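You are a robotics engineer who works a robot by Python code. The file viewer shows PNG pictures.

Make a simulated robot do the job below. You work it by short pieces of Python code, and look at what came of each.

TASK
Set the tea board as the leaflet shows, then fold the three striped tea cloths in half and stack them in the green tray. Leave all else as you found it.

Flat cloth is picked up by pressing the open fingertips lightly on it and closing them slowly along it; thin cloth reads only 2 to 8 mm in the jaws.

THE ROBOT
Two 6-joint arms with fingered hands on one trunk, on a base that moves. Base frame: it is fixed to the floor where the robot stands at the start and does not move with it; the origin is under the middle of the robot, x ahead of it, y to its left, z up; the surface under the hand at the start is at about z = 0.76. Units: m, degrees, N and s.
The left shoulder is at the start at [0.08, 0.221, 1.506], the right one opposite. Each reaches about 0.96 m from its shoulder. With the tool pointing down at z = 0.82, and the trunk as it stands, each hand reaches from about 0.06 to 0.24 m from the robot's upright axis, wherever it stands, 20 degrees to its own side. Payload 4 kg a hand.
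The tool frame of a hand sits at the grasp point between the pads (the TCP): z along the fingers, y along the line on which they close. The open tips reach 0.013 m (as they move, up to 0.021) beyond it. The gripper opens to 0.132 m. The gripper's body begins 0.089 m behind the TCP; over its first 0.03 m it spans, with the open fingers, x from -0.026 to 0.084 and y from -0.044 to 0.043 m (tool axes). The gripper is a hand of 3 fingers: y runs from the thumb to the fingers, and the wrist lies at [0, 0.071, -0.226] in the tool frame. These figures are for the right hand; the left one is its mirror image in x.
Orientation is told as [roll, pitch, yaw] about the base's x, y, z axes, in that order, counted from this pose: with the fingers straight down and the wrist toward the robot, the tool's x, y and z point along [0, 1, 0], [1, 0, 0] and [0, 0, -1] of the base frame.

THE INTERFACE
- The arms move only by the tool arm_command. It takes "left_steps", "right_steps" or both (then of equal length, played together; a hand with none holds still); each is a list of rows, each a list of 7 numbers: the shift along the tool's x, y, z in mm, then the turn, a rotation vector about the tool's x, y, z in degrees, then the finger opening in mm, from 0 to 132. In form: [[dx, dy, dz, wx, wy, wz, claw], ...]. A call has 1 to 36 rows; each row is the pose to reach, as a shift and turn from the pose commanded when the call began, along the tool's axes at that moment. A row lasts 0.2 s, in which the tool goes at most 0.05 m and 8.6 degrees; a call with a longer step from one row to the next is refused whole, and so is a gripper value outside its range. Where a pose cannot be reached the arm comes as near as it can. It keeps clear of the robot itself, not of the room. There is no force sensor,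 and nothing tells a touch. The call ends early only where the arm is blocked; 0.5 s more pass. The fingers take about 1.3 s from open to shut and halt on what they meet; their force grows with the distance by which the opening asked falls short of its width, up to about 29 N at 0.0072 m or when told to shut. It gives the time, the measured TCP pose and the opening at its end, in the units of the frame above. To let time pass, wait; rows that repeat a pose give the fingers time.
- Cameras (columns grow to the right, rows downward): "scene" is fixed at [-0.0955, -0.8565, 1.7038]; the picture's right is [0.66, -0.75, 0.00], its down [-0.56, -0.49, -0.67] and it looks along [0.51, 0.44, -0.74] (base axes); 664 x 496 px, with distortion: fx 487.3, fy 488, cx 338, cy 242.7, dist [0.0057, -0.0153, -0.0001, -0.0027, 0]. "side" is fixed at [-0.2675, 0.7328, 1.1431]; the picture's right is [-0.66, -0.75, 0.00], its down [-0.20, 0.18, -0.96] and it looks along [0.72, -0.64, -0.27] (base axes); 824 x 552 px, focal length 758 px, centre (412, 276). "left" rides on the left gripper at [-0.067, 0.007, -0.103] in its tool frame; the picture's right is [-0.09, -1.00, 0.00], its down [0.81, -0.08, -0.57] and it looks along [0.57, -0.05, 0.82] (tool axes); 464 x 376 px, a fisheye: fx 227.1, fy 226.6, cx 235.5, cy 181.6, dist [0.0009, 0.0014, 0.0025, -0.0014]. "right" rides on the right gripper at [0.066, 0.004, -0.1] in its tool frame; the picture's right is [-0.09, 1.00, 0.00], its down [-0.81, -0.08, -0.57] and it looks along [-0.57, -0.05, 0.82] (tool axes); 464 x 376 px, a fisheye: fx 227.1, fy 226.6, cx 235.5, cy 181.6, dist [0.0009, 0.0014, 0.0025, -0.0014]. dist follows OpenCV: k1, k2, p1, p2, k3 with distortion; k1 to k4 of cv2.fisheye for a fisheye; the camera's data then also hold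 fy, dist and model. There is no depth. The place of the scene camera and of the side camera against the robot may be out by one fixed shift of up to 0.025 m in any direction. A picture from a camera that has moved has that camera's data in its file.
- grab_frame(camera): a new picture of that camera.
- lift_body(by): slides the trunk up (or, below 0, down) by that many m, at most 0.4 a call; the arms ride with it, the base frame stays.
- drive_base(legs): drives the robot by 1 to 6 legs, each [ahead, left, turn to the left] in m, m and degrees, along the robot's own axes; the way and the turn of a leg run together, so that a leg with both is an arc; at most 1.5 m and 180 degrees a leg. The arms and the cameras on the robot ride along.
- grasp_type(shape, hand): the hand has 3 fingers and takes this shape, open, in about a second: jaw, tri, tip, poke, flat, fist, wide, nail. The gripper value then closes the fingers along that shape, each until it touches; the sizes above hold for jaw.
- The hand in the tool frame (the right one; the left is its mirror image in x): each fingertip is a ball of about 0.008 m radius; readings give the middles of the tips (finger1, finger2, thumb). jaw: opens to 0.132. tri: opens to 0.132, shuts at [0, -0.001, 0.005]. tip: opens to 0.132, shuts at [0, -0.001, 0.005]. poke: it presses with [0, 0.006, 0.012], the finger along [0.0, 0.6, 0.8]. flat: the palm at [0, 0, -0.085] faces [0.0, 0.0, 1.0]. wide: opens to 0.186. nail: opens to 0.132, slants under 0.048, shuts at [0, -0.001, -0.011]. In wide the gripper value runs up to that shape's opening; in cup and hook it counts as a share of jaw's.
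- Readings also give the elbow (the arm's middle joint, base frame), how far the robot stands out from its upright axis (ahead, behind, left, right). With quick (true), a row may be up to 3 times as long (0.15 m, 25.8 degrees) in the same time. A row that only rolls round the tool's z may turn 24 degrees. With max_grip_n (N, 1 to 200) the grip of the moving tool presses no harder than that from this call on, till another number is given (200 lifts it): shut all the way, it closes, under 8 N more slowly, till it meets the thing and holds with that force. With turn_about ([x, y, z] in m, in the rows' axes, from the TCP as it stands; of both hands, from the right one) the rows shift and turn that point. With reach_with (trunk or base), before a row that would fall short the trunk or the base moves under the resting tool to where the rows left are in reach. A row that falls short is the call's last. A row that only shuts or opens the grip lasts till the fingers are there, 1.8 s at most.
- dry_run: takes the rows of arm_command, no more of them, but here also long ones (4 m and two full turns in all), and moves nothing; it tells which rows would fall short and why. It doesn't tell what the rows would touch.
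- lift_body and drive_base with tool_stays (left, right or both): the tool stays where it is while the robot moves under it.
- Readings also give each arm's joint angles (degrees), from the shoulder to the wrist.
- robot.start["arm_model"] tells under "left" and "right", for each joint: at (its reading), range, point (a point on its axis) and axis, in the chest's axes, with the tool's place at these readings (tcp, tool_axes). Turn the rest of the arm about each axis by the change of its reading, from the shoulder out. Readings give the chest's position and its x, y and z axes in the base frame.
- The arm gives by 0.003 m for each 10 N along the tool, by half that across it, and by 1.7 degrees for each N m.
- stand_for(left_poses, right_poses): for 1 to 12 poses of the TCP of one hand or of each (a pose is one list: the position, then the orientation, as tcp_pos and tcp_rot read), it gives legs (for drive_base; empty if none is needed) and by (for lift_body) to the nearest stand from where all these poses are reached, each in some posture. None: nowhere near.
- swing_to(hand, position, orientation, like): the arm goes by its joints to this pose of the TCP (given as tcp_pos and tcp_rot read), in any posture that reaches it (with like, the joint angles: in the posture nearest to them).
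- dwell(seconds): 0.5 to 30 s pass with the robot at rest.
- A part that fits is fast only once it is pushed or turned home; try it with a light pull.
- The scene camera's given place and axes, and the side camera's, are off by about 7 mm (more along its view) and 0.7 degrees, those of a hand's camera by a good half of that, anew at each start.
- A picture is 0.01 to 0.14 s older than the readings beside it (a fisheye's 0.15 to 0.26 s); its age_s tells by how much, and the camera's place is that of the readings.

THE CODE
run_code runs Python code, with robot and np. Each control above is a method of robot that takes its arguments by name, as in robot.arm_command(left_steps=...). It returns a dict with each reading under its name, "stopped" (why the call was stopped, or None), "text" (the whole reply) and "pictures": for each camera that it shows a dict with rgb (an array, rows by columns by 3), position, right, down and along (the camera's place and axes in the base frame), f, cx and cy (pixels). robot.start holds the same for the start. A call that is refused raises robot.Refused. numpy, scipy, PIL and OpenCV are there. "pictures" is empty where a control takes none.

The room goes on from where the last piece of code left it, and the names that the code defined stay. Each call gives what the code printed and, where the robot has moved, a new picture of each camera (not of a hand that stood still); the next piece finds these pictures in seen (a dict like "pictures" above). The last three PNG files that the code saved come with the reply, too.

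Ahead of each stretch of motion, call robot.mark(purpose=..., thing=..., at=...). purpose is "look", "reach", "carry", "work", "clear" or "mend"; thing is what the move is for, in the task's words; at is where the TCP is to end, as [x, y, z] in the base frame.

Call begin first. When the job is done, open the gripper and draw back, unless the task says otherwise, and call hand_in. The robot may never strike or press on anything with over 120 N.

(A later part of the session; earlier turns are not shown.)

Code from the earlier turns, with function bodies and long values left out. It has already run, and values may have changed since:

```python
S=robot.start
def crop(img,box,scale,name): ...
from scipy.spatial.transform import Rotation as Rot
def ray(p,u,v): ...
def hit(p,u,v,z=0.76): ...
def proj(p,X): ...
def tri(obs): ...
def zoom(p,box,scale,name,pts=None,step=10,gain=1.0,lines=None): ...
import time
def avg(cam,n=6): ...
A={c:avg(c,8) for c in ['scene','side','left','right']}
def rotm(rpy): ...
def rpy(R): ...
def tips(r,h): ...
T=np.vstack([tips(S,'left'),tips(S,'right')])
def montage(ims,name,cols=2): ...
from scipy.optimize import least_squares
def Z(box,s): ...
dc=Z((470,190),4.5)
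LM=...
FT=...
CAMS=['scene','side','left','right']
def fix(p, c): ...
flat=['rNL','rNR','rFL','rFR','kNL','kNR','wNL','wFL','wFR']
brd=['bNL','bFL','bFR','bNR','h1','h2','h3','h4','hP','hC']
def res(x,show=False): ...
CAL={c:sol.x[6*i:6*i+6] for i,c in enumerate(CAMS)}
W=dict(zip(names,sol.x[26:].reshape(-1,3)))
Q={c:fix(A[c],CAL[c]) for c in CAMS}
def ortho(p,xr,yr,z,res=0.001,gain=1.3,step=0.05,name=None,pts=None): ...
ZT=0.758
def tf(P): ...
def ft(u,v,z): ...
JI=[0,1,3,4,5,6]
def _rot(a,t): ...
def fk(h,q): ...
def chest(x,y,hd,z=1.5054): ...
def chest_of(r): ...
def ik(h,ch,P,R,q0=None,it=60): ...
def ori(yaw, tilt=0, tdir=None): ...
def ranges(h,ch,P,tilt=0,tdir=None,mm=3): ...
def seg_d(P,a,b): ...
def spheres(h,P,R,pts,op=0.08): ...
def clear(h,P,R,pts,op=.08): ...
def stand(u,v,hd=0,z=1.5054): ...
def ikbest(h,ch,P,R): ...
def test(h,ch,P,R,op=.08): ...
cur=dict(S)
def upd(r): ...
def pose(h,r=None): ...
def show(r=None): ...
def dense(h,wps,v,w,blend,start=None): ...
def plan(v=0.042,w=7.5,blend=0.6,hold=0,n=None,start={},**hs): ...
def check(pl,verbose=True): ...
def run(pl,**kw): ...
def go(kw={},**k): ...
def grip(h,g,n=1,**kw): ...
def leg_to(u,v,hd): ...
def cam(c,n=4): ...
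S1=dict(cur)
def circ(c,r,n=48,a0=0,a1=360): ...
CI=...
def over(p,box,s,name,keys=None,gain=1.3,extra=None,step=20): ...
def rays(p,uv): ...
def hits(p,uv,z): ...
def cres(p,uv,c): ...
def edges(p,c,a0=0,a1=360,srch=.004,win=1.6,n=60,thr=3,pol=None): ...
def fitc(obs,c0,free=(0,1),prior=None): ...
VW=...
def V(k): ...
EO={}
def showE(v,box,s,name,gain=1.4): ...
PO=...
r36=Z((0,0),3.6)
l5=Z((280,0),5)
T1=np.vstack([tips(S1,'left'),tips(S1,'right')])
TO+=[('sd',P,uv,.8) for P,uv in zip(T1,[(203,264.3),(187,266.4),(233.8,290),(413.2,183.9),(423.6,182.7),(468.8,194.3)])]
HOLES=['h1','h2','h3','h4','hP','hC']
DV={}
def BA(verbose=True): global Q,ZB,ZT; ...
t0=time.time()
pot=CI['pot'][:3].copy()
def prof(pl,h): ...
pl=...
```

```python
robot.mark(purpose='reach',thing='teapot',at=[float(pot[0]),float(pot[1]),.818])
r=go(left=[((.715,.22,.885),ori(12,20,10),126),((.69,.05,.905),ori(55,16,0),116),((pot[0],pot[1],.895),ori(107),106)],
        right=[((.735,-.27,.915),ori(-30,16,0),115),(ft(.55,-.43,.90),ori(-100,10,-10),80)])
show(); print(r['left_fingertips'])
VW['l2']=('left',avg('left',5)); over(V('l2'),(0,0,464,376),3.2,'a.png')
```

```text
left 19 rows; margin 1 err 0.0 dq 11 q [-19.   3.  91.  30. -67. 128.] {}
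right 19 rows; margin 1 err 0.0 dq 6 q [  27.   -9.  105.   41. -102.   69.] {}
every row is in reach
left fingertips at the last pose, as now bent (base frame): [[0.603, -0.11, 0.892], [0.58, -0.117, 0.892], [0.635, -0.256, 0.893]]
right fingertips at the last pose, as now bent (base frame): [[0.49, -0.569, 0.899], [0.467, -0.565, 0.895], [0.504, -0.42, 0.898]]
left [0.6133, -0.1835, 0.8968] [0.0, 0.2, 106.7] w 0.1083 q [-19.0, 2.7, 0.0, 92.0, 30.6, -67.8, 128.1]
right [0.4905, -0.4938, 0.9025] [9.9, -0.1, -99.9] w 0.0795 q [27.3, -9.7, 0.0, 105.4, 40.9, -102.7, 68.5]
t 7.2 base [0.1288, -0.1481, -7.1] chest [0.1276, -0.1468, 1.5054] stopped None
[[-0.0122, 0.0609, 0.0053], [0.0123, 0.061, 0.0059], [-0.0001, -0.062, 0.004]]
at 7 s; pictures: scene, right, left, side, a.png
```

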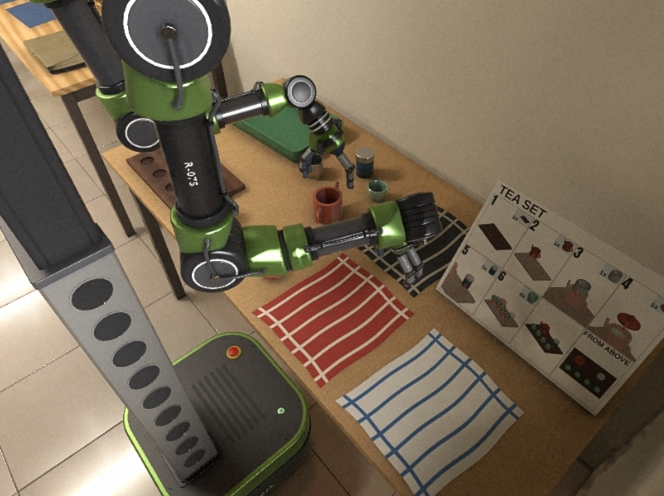

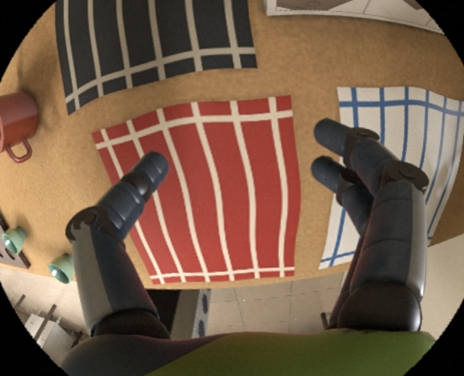

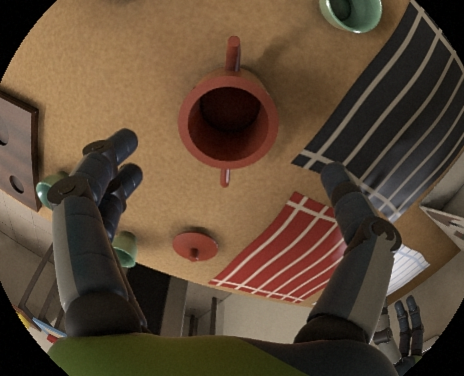

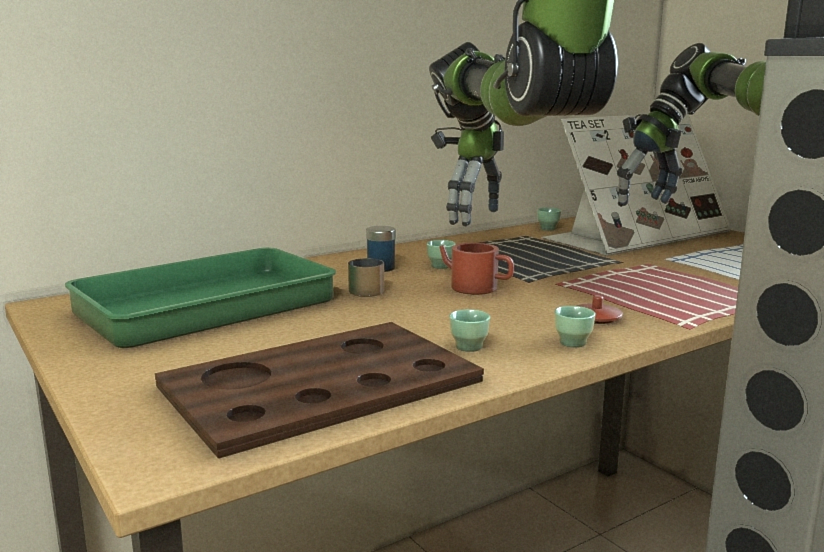

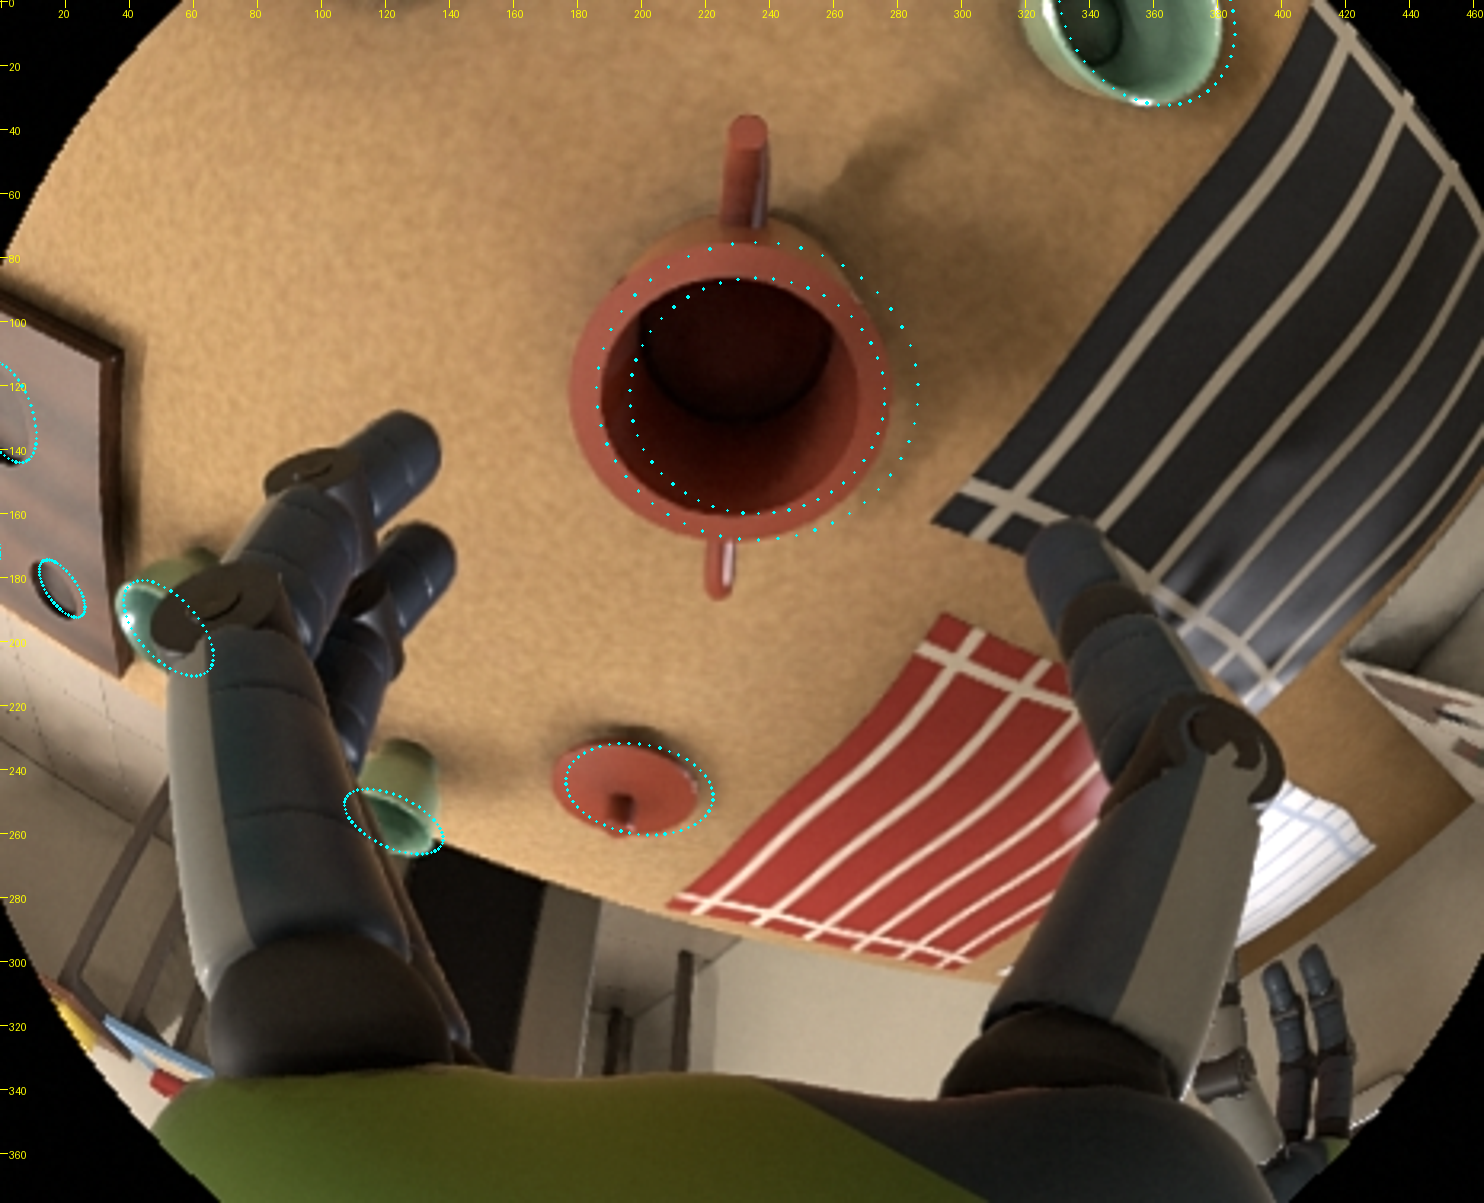

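```python
VW['r2']=('right',avg('right',5)); VW['sd2']=('side',avg('side',5)); S2=dict(cur)
def addE(v,k,srch=.005,**kw):
    e=edges(V(v),CI[k],srch=srch,**kw); c,m,n=fitc([(V(v),e)],CI[k]); e=edges(V(v),c,srch=0,**kw); EO[v,k]=e; print(v,k,*[np.round(x,4) for x in fitc([(V(v),e)],CI[k],(0,1,3))])
for k in('pot','potin','lid'): addE('l2',k,.010)
addE('l2','h4',.008)
z32=Z((0,0),3.2)
PO['l2','kNL']=z32(928,523);PO['l2','rFL']=z32(941,611);PO['l2','rNL']=z32(664,908);PO['l2','bFR']=z32(102,359);PO['l2','bNR']=z32(118,679)
showE('l2',(0,60,340,300),4,'a.png')
zoom(V('r2'),(0,0,464,300),3.2,'b.png',proj(V('r2'),[W[n] for n in flat]),step=20)
T2=np.vstack([tips(S2,'left'),tips(S2,'right')])
montage([zoom(V('sd2'),(435,180,510,235),9,'a0.jpg',proj(Q['side'],T2)),zoom(V('sd2'),(610,160,685,215),9,'a0.jpg',proj(Q['side'],T2)),
  zoom(V('l2'),(90,120,165,200),7,'a0.jpg',proj(V('l2'),T2[:3]),gain=1.6),zoom(V('l2'),(300,150,375,205),9,'a0.jpg',proj(V('l2'),T2[:3]),gain=1.6)],'c.png')
```

```text
l2 pot [ 0.6123 -0.1781  0.8311  0.0401] 0.19 59
l2 potin [ 0.6122 -0.1782  0.8311  0.0319] 0.19 60
l2 lid [ 0.3753 -0.2067  0.7688  0.0378] 0.19 58
l2 h4 [0.3724 0.1519 0.7763 0.0198] 0.16 60
at 7 s; pictures: a.png, b.png, c.png
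```

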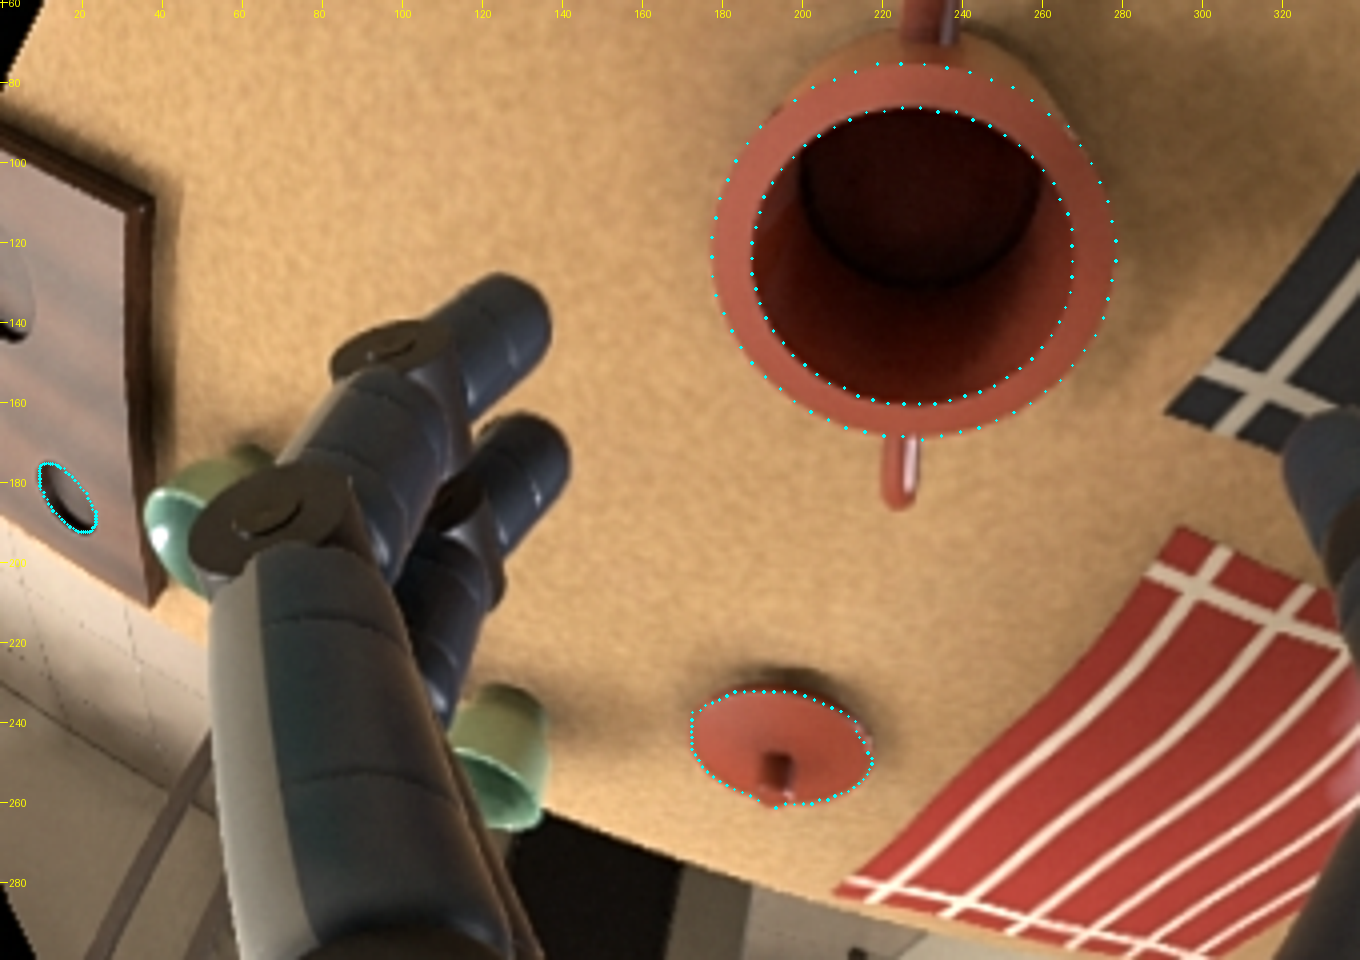

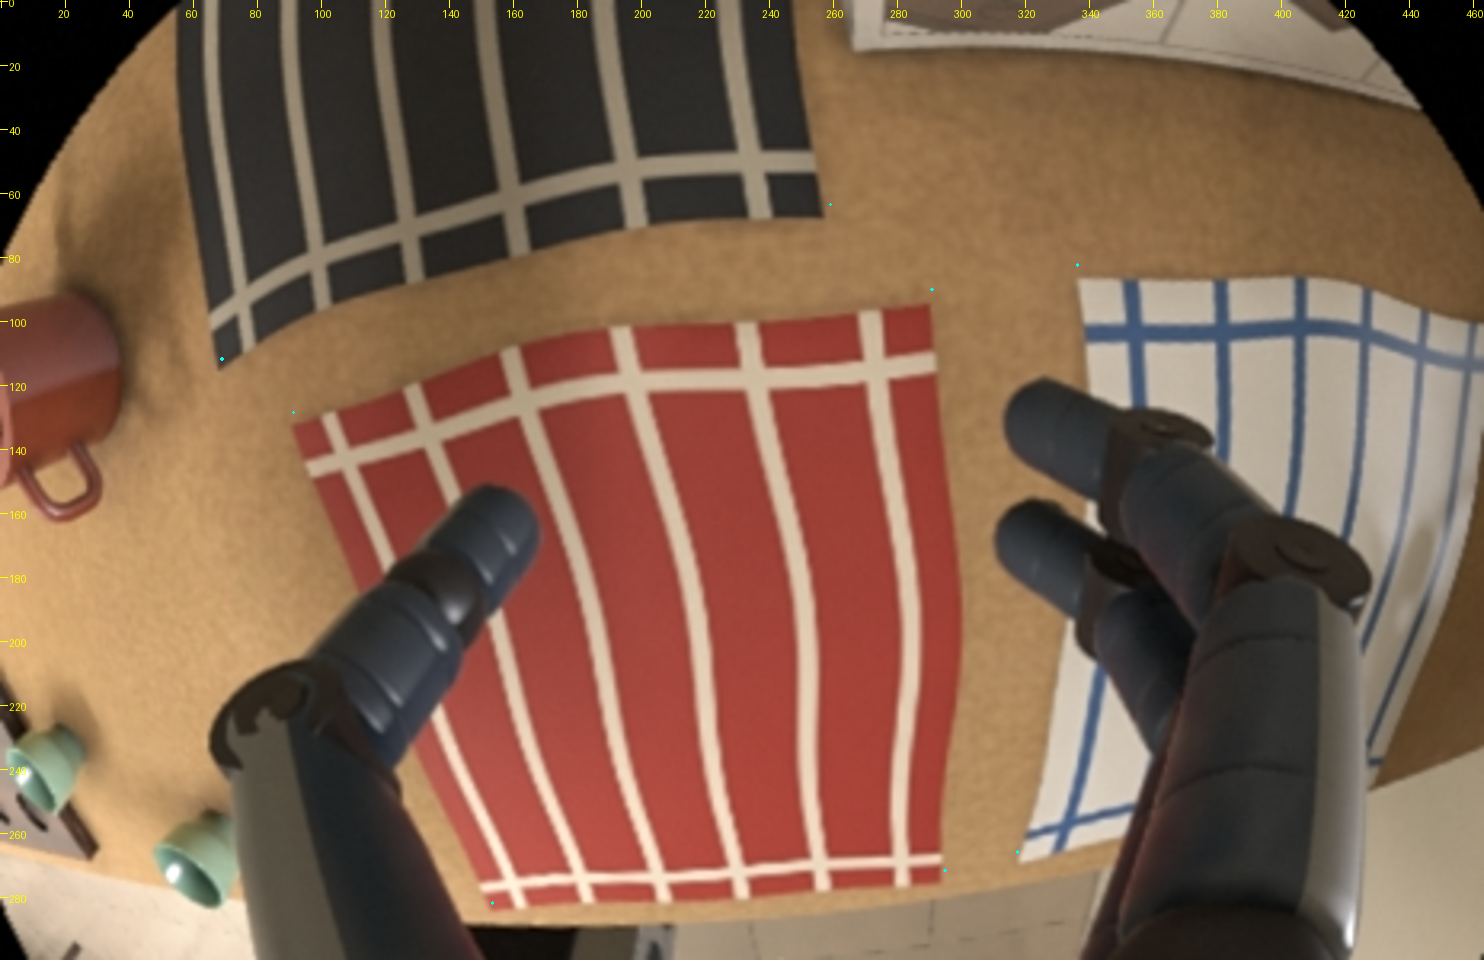

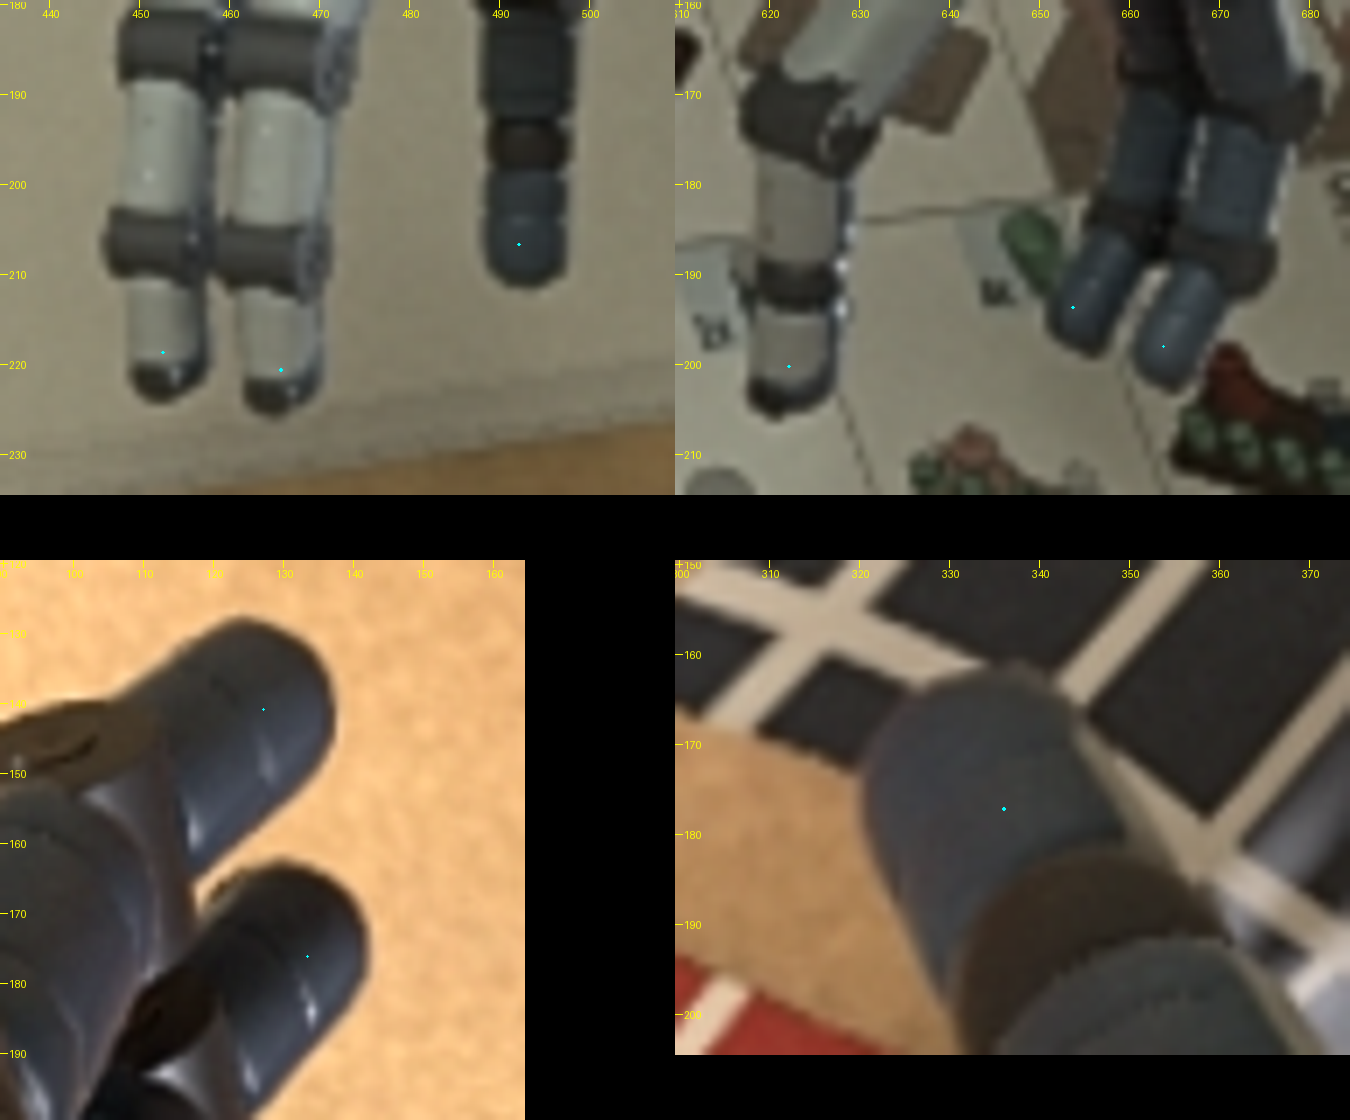

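```python
r=robot.grab_frame(camera='left'); print(r['text'][:900]); 
for n,q in dict(kNL=(218,371),kNR=(825,218),rFL=(292,424),rFR=(931,304),rNL=(488,910),rNR=(941,883),wFL=(1077,279),wNL=(1019,863)).items(): PO['r2',n]=z32(*q)
TO+=[('sd',P,uv,.8) for P,uv in zip(T2,[(452.8,219.6),(465,221),(492.8,206.7),(654.7,194.8),(664.6,198.7),(622.3,200.8)])]
TO+=[('l2',P,uv,1.2) for P,uv in zip(T2[:3],[(124.6,140.7),(130.7,174.6),(334,175)])]
BA()
for n in ['cupA','cupB','cupC','inf','cad','knob']: print(n,W[n].round(4))
```

```text
taken
sc {}
sd {'tNL': array([-0.5, -1.2])}
l0 {'tNL': array([ 1., -0.])}
r0 {}
l1 {}
r1 {'kNR': array([ 1.2, -0.1])}
l2 {}
r2 {}
r0 potin 0.36
sd hC 0.33
scene [ 1.1 -8.7 -9.5] [ 0.28 -0.6  -0.38]
side [-6.3  3.3 -5.4] [-0.21 -0.11 -0.14]
left [ 5.6  0.8 -4.4] [ 0.02 -0.4  -0.09]
right [0.9 7.1 0. ] [-0.04  0.09  0.24]
l0 [-0.5 -0.9 -0.5] [ 0.04 -0.01 -0.04]
r0 [0.1 0.3 0.1] [-0.02  0.03  0.07]
l1 [0.6 0.5 0.3] [-0.02 -0.02  0.01]
r1 [-1.2 -0.9 -0.8] [-0.01 -0.05 -0.03]
l2 [ 3.1 -0.1  0.2] [-0.01  0.07  0.02]
r2 [-0.1 -1.8  0.3] [ 0.1  -0.01 -0.04]
ZT 0.7584188402998793 ZB 0.7772683558613992
cad [ 0.8221 -0.1422  0.8361  0.028 ]
h1 [0.4074 0.3825 0.7773 0.0202]
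h2 [0.3974 0.3028 0.7773 0.0201]
h3 [0.3872 0.2234 0.7773 0.0201]
h4 [0.3771 0.1435 0.7773 0.0199]
hC [0.484  0.1656 0.7773 0.0281]
hP [0.5067 0.3395 0.7772 0.0414]
lid [ 0.3785 -0.2115  0.7701  0.0378]
pot [ 0.614  -0.1826  0.8321  0.0398]
potin [ 0.6139 -0.1827  0.8321  0.0315]
cupA [0.4211 0.0279 0.8045]
cupB [ 0.3358 -0.0954  0.8045]
cupC [ 0.7584 -0.2383  0.8052]
inf [ 0.7192 -0.0258  0.8119]
cad [ 0.822  -0.1422  0.8361]
knob [ 0.3789 -0.2115  0.793 ]
at 7 s; pictures: none, as the robot has not moved
```

```python
for v,s in [('l0',S),('l1',S1),('l2',S2),('r0',S),('r1',S1),('r2',S2)]:
    c,p=VW[v]; P,R=pose(c,s); M=np.stack([p['right'],p['down'],p['along']],1)
    print(v,(R.T@(p['position']-P)*1000).round(1),Rot.from_matrix(R.T@M).as_rotvec(degrees=True).round(2),p['position'])
print(seen['left']['position'],seen['right']['position'])
for s in (S,S1,S2):
    for h in('left','right'):
        ch=chest_of(s); p,R,_,_=fk(h,np.array(s[h+'_joint angles'])[JI]); print(h,((ch[0]+ch[1]@p-s[h+'_tcp_pos'])*1000).round(1))
print(cur['chest axes'],S1['chest axes'])
```

```text
l0 [ -65.8    6.7 -102.2] [-26.47  29.15 -91.92] [0.4669 0.4351 0.9668]
l1 [ -65.4    6.6 -101.8] [-26.38  29.13 -91.93] [0.6457 0.2244 0.9667]
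l2 [-63.1   7.9 -98.1] [-26.69  29.17 -91.98] [ 0.6714 -0.1575  0.9949]
r0 [ 65.3   2.8 -99.7] [-26.43 -29.17  92.04] [0.5689 0.1076 1.0296]
r1 [ 65.3   2.9 -99.6] [-26.46 -29.29  92.02] [ 0.7052 -0.1144  1.0288]
r2 [ 64.7   4.2 -99.1] [-26.58 -29.18  92.09] [ 0.5358 -0.5058  1.0113]
[ 0.6714 -0.1575  0.9949] [ 0.5358 -0.5058  1.0113]
left [-2.9 -1.5  1.9]
right [-3.1 -1.4  1.4]
left [-2.3 -0.5  2.9]
right [-3.3 -1.3  1.5]
left [-3.  -0.9  1.6]
right [-2.5 -1.4  1. ]
[[0.9918, -0.1277, -0.0016], [0.1277, 0.9918, 0.0004], [0.0015, -0.0006, 1.0]] [[0.9917, -0.1281, -0.0044], [0.1281, 0.9918, 0.0], [0.0044, -0.0005, 1.0]]
at 7 s; pictures: none, as the robot has not moved
```

```python
def cM(p):
    U,_,Vt=np.linalg.svd(np.stack([p['right'],p['down'],p['along']],1)); return U@Vt
CT={}
for c in('left','right'):
    P,R=pose(c,S); p=A[c]; CT[c]=(R.T@(p['position']-P),R.T@cM(p))
def tool_of(c,p):
    R=cM(p)@CT[c][1].T; return p['position']-R@CT[c][0],R
for c,v in(('left','l2'),('right','r2'),('left','l1'),('right','r1')):
    P,R=tool_of(c,VW[v][1]); print(v,P.round(4),rpy(R).round(2))
r=upd(robot.dwell(seconds=0.5)); show(); print(r['left_fingertips'])
p=robot.grab_frame(camera='left')['pictures']['left']; print(tool_of('left',p)[0],rpy(tool_of('left',p)[1]))
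```

```text
l2 [ 0.6101 -0.1831  0.8929] [1.5000e-01 6.0000e-02 1.0673e+02]
r2 [ 0.4895 -0.4952  0.9019] [  9.8   -0.19 -99.95]
l1 [0.6471 0.2904 0.8644] [-0.07  0.24 -7.4 ]
r1 [ 0.6935 -0.1789  0.9292] [-0.1   0.26 -7.41]
left [0.6133, -0.1835, 0.8968] [0.0, 0.2, 106.7] w 0.1083 q [-19.0, 2.7, 0.0, 92.0, 30.6, -67.8, 128.1]
right [0.4907, -0.4935, 0.9018] [9.9, -0.1, -99.9] w 0.0795 q [27.2, -9.7, 0.0, 105.3, 40.9, -102.6, 68.5]
t 7.7 base [0.1288, -0.1481, -7.1] chest [0.1276, -0.1469, 1.5054] stopped None
[[-0.0122, 0.0609, 0.0053], [0.0123, 0.061, 0.0059], [-0.0001, -0.062, 0.004]]
[ 0.61010749 -0.18305452  0.89288797] [1.55156542e-01 5.67214306e-02 1.06735748e+02]
at 8 s; pictures: scene, side
```

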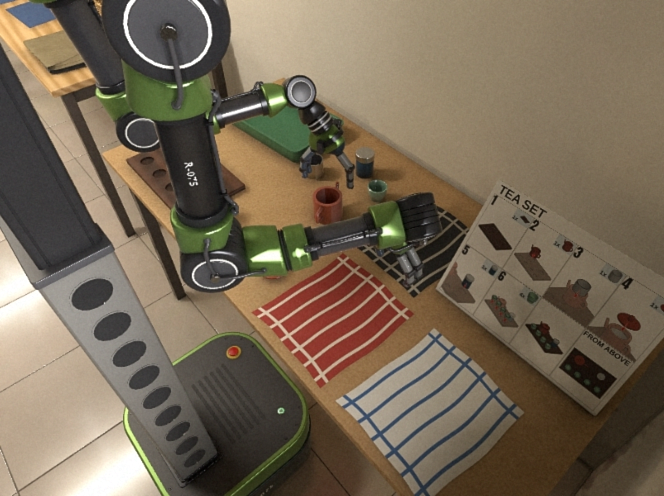

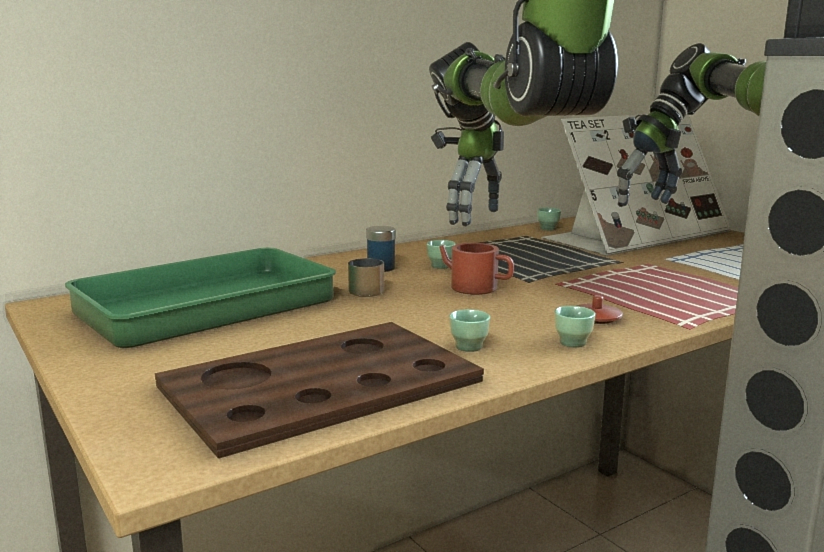

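```python
P,R=tool_of('left',VW['l2'][1]); T2c=P+np.array(S2['left_fingertips'])@R.T
TO=[t for t in TO if t[0]!='l2']+[('l2',P,uv,1.2) for P,uv in zip(T2c,[(124.6,140.7),(130.7,174.6),(334,175)])]
import inspect
SIG=[.003,.2]
def BA(verbose=True,nf=15):
    global ZT,ZB,Q
    pn=sorted({n for v,n in PO}); cn=sorted({k for v,k in EO}); hv=[v for v in VW if VW[v][0] in('left','right')]
    x0=np.r_[np.concatenate([CAL[c] for c in CAMS]),ZT,CI['h1'][2],np.concatenate([W[n] for n in pn]),np.concatenate([CI[k] for k in cn]),np.concatenate([DV.get(v,np.zeros(6)) for v in hv])]
    def un(x):
        C={c:x[6*i:6*i+6] for i,c in enumerate(CAMS)}; i=26; X=dict(zip(pn,x[i:i+3*len(pn)].reshape(-1,3))); i+=3*len(pn)
        K=dict(zip(cn,x[i:i+4*len(cn)].reshape(-1,4))); i+=4*len(cn); D=dict(zip(hv,x[i:].reshape(-1,6))); return C,x[24],x[25],X,K,D
    def f(x,sh=False):
        C,zt,zb,X,K,D=un(x); q={v:fix(p,C[c]+D.get(v,0)) for v,(c,p) in VW.items()}; r=[]
        for v in VW:
            ns=[n for vv,n in PO if vv==v]
            if ns:
                e=proj(q[v],[X[n] for n in ns])-np.array([PO[v,n] for n in ns]); r.append(e.ravel()/.6)
                if sh and np.abs(e).max()>1: print(v,{n:x.round(1) for n,x in zip(ns,e) if np.abs(x).max()>1})
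        for n in pn:
            if n in flat: r.append([(X[n][2]-zt-.0015)/.001])
            if n=='tNL': r.append([(X[n][2]-zt)/.0005])
            if n in brd: r.append([(X[n][2]-zb)/.0002])
        for (v,k),uv in EO.items():
            e=cres(q[v],uv[::2],K[k]); r.append(e/.6)
            if sh and np.median(np.abs(e))>.3: print(v,k,np.median(np.abs(e)).round(2))
        for k in cn:
            if k in HOLES: r.append([(K[k][2]-zb)/.0001])
            else: r.append([(K[k][2]-CI[k][2])/.003])
        if 'pot' in K and 'potin' in K: r.append((K['pot'][:3]-K['potin'][:3])/.0002)
        if 'cad' in K: r.append((K['cad'][:3]-X['cad'])/.0005)
        qq={v:fix(VW[v][1],C[VW[v][0]]) for v in {t[0] for t in TO}}
        for v,P,uv,s in TO:
            e=proj(qq[v],P)[0]-uv; r.append(e/s)
            if sh and np.abs(e).max()>1: print('tip',v,e.round(1))
        for c in CAMS: r+=[C[c][:3]/(0.015 if c in('scene','side') else 0.004),C[c][3:]/np.radians(.7 if c in('scene','side') else .5)]
        for v in hv: r+=[D[v][:3]/SIG[0],D[v][3:]/np.radians(SIG[1])]
        return np.concatenate(r)
    s=least_squares(f,x0,loss='soft_l1',x_scale=.001,max_nfev=nf); f(s.x,verbose); C,ZT,ZB,X,K,D=un(s.x)
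    CAL.update(C);W.update(X);CI.update(K);DV.update(D);Q={c:fix(A[c],CAL[c]) for c in CAMS}
    for c in CAMS: print(c,(CAL[c][:3]*1000).round(1),np.degrees(CAL[c][3:]).round(2))
    for v in hv: print(v,(D[v][:3]*1000).round(1),np.degrees(D[v][3:]).round(2))
    print('ZT',ZT,'ZB',ZB)
    for k in cn: print(k,K[k].round(4))
BA()
for v,s in [('l0',S),('l1',S1),('l2',S2),('r0',S),('r1',S1),('r2',S2)]:
    c,p=VW[v]; Pt,Rt=tool_of(c,fix(fix(p,CAL[c]+DV[v]),-CAL[c])); Pc,Rc=tool_of(c,p); Pr,Rr=pose(c,s)
    print(v,'true-cam',((Pt-Pc)*1000).round(1),(rpy(Rt)-rpy(Rc)).round(2),'true-reading',((Pt-Pr)*1000).round(1),(rpy(Rt)-rpy(Rr)).round(2))
```

```text
sd {'tNL': array([-0.4, -1.1])}
r1 {'kNR': array([ 1.1, -0.3])}
r0 potin 0.35
sd hC 0.36
tip sd [0.5 1.5]
tip sd [-0.   1.5]
tip l0 [-1.8 -1. ]
tip l0 [-1.7 -1.2]
tip r0 [0.4 1.8]
tip sd [ 1.1 -0.2]
tip l2 [2.4 0.6]
tip l2 [2.4 1.2]
tip l2 [-2.8  1.2]
scene [ 0.6 -7.6 -7.1] [ 0.35 -0.59 -0.42]
side [-6.1  3.4 -4.3] [-0.2  -0.13 -0.13]
left [ 4.3  1.  -3.3] [ 0.01 -0.36 -0.11]
right [1.3 7.4 0.4] [-0.06  0.11  0.21]
l0 [ 0.1 -1.8 -1.9] [ 0.    0.04 -0.05]
r0 [-0.2 -0.1  0.2] [0.02 0.04 0.12]
l1 [ 2.1  0.4 -0.7] [ 0.04 -0.12 -0.06]
r1 [-1.9 -2.2 -1.1] [-0.06 -0.01 -0.03]
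l2 [ 3.9 -0.7 -0.7] [-0.01  0.07  0.03]
r2 [-1.  -3.2  1. ] [ 0.09 -0.06 -0.13]
ZT 0.7582312110505115 ZB 0.7771543830149688
cad [ 0.8216 -0.1416  0.8363  0.0279]
h1 [0.408  0.3821 0.7772 0.0201]
h2 [0.3979 0.3025 0.7772 0.02  ]
h3 [0.3876 0.2231 0.7771 0.0201]
h4 [0.3776 0.1433 0.7771 0.0198]
hC [0.4843 0.1654 0.7772 0.0281]
hP [0.507  0.3392 0.7771 0.0413]
lid [ 0.379  -0.2112  0.77    0.0378]
pot [ 0.6141 -0.1821  0.832   0.0397]
potin [ 0.614  -0.1822  0.8321  0.0314]
l0 true-cam [ 0.1 -2.6  0.5] [-0.    0.    0.06] true-reading [ 0.1 -2.6  0.5] [-0.    0.    0.06]
l1 true-cam [-1.8 -0.1  0.8] [-0.03 -0.13 -0.02] true-reading [-2.   0.1  0.3] [-0.1  -0.09 -0.02]
l2 true-cam [ 2.4 -3.4  0.2] [0.01 0.08 0.01] true-reading [-0.8 -2.9 -3.7] [ 0.16 -0.06  0.05]
r0 true-cam [-0.  -0.  -0.2] [ 0.01 -0.11 -0.08] true-reading [-0.  -0.  -0.2] [ 0.01 -0.11 -0.08]
r1 true-cam [-1.4  2.7 -0.3] [-0.06  0.03  0.02] true-reading [-1.4  2.5 -0.3] [-0.15  0.09  0.01]
r2 true-cam [ 2.8  0.4 -2.4] [0.11 0.1  0.09] true-reading [ 1.8 -1.  -2.9] [0.   0.01 0.04]
at 8 s; pictures: none, as the robot has not moved
```

```python
montage([zoom(VW['l1'][1],(20,250,444,376),3.4,'a0.jpg',gain=2,step=20),zoom(VW['l2'][1],(20,250,444,376),3.4,'a0.jpg',gain=2,step=20),zoom(VW['r1'][1],(20,250,444,376),3.4,'a0.jpg',gain=2,step=20),zoom(VW['r2'][1],(20,250,444,376),3.4,'a0.jpg',gain=2,step=20)],'a.png',cols=1)
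zoom(VW['sd2'][1],(410,30,540,240),5,'b.png',proj(Q['side'],[V('l2')['position'],cur['left_tcp_pos']]),gain=1.8)
```

```text
at 8 s; pictures: a.png, b.png
```

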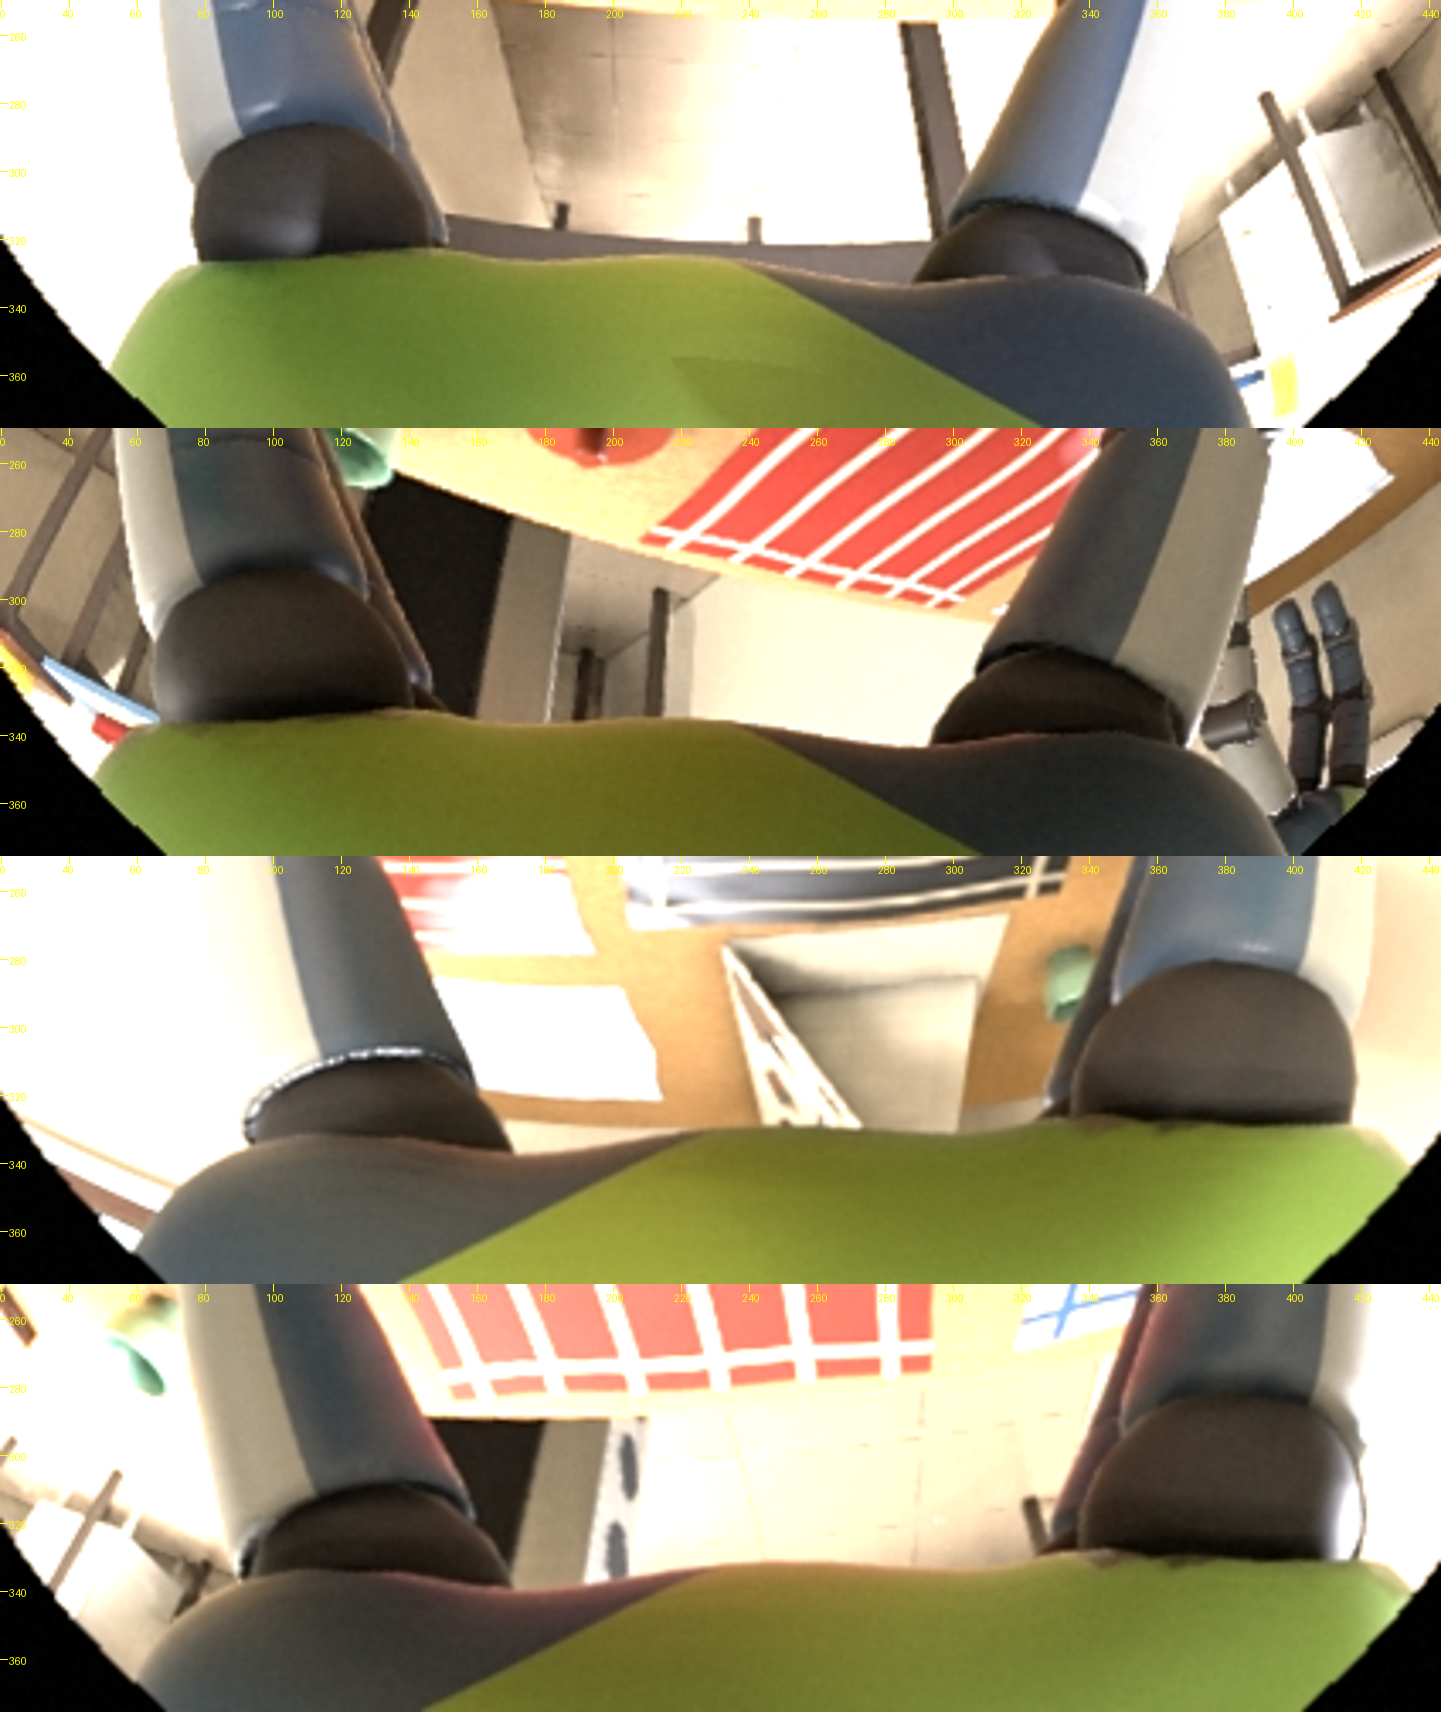

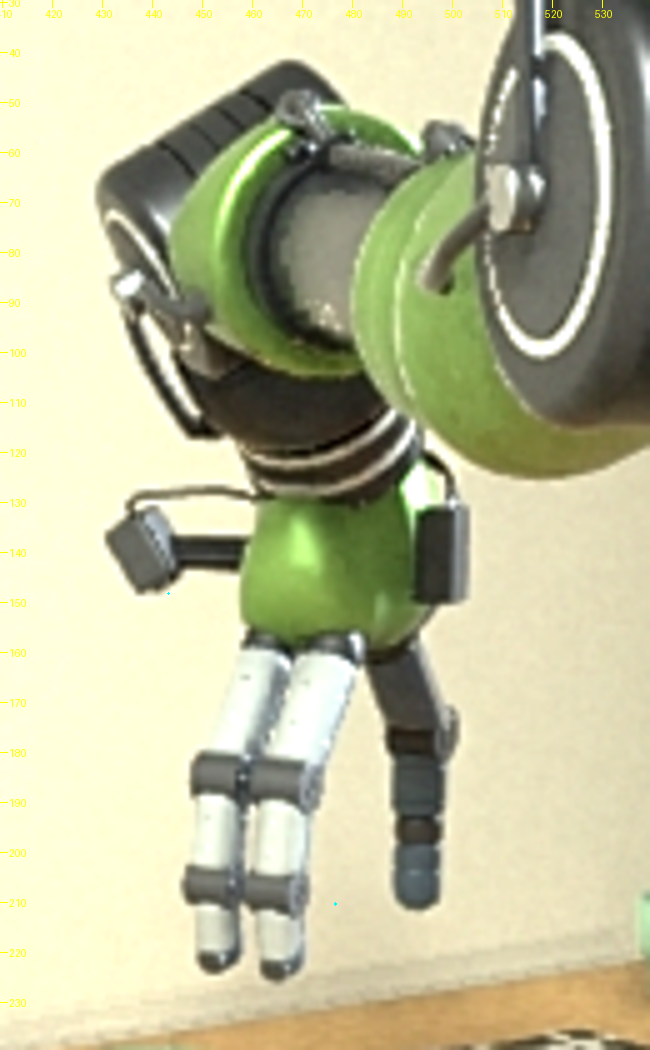

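```python
TO=[t for t in TO if t[0]!='l2']+[('l2',P,uv,1.2) for P,uv in zip(T2[:3],[(124.6,140.7),(130.7,174.6),(334,175)])]
TO+=[('r2',P,uv,1.2) for P,uv in zip(T2[3:],[z32(1045,421),z32(1035,539),z32(497,530)])]
BA()
print(cur['right_fingertips'])
print(fitc([(V('l2'),EO['l2','potin'])],CI['potin']))
for v in DV:
    c,p=VW[v]; print(v,((fix(p,CAL[c]+DV[v])['position']-fix(p,CAL[c])['position'])*1000).round(1),((fix(p,CAL[c]+DV[v])['position']-p['position'])*1000).round(1))
```

```text
sd {'tNL': array([-0.5, -1.1])}
r1 {'kNR': array([ 1.1, -0.3])}
r0 potin 0.35
sd hC 0.37
tip sd [0.5 1.5]
tip sd [-0.1  1.6]
tip l0 [-1.7 -0.3]
tip l0 [-1.7 -0.9]
tip l0 [-1.3 -0.1]
tip r0 [1.3 0.6]
tip r0 [1.8 2.3]
tip r0 [2.7 0. ]
tip sd [ 1.1 -0.2]
tip l2 [ 1.  -0.4]
tip l2 [1.3 1. ]
tip l2 [0.9 1.4]
tip r2 [-1.4 -1.1]
tip r2 [-1.5  0.4]
scene [ 0.5 -7.9 -6.8] [ 0.34 -0.59 -0.42]
side [-6.   3.3 -4.3] [-0.21 -0.13 -0.13]
left [ 5.1  0.9 -4.6] [ 0.01 -0.38 -0.11]
right [-0.2  7.3 -0.3] [-0.06  0.14  0.19]
l0 [-0.5 -1.6 -0.6] [-0.01  0.03 -0.06]
r0 [ 1.  -0.   0.7] [0.01 0.04 0.14]
l1 [1.6 0.6 0.5] [ 0.03 -0.13 -0.06]
r1 [-0.7 -2.1 -0.6] [-0.06 -0.02 -0.01]
l2 [ 2.9 -0.4  0.6] [-0.01  0.09  0.02]
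r2 [ 0.  -2.8  1.6] [ 0.1  -0.05 -0.11]
ZT 0.7583563660540642 ZB 0.7772763771329104
cad [ 0.8215 -0.1413  0.8364  0.028 ]
h1 [0.4079 0.3821 0.7773 0.0201]
h2 [0.3978 0.3025 0.7773 0.02  ]
h3 [0.3875 0.2232 0.7773 0.0201]
h4 [0.3774 0.1433 0.7773 0.0198]
hC [0.4841 0.1655 0.7773 0.0281]
hP [0.5069 0.3393 0.7772 0.0413]
lid [ 0.3789 -0.211   0.7701  0.0378]
pot [ 0.6139 -0.1819  0.8321  0.0397]
potin [ 0.6138 -0.182   0.8322  0.0314]
[[0.0119, 0.0474, 0.0046], [-0.0122, 0.0485, 0.0052], [-0.0007, -0.0493, 0.0039]]
(array([ 0.61251463, -0.17915634,  0.83218399,  0.03144754]), np.float64(0.29), 60)
l0 [ 0.6 -1.7 -0.4] [-4.3 -4.   3.8]
r0 [ 1.  -0.5 -0.6] [ 0.3 -6.2  3.8]
l1 [-1.6  0.8 -0. ] [-6.7 -0.9  4.2]
r1 [-0.2  2.1 -0.7] [-1.6 -3.4  3.8]
l2 [ 1.  -2.7 -0.7] [ 4.7 -6.7  3.5]
r2 [ 1.7 -0.5 -2.7] [-4.4  1.4  0.7]
at 8 s; pictures: none, as the robot has not moved
```

```python
r=go(v=.025,left=[((.6128,-.1802,.810),ori(107),100)]); show()
r=grip('left',0,max_grip_n=15); show(); print(r['left_fingertips'])
def look(c,name,n=4):
    VW[name]=(c,avg(c,n)); p=VW[name][1]
    if c in('left','right'):
        P,R=pose(c); print(name,'cam in tool',(R.T@(p['position']-P)*1000).round(1))
    return V(name)
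p=look('left','l3')
for k in('pot','potin'): addE('l3',k,.006)
showE('l3',(80,40,400,340),4,'a.png')
```

```text
left 6 rows; margin 45 err 0.0 dq 5 q [-18.   5.  74.  35. -55. 118.] {}
every row is in reach
left fingertips at the last pose, as now bent (base frame): [[0.606, -0.118, 0.804], [0.583, -0.126, 0.804], [0.631, -0.24, 0.806]]
left [0.6127, -0.1802, 0.8102] [0.1, 0.1, 107.2] w 0.1026 q [-18.7, 4.6, 0.0, 75.1, 35.0, -55.2, 119.1]
right [0.4907, -0.4936, 0.9019] [9.9, -0.1, -99.9] w 0.0795 q [27.2, -9.7, 0.0, 105.3, 40.9, -102.6, 68.5]
t 9.2 base [0.1288, -0.1481, -7.1] chest [0.1276, -0.1469, 1.5054] stopped None
left [0.6125, -0.1801, 0.8098] [0.1, 0.1, 107.2] w 0.072 q [-18.7, 4.6, 0.0, 75.1, 34.9, -55.2, 119.1]
right [0.4908, -0.4937, 0.9018] [9.9, -0.1, -99.9] w 0.0795 q [27.2, -9.7, 0.0, 105.3, 40.9, -102.6, 68.5]
t 11.0 base [0.1288, -0.1481, -7.1] chest [0.1277, -0.1471, 1.5054] stopped None
[[-0.012, 0.0424, 0.0053], [0.0111, 0.0424, 0.0047], [-0.0002, -0.0466, 0.0045]]
l3 cam in tool [-63.1   7.7 -98. ]
l3 pot [ 0.6132 -0.1801  0.8321  0.0397] 0.18 60
l3 potin [ 0.6132 -0.1802  0.8322  0.0317] 0.17 60
at 11 s; pictures: scene, left, side, a.png
```

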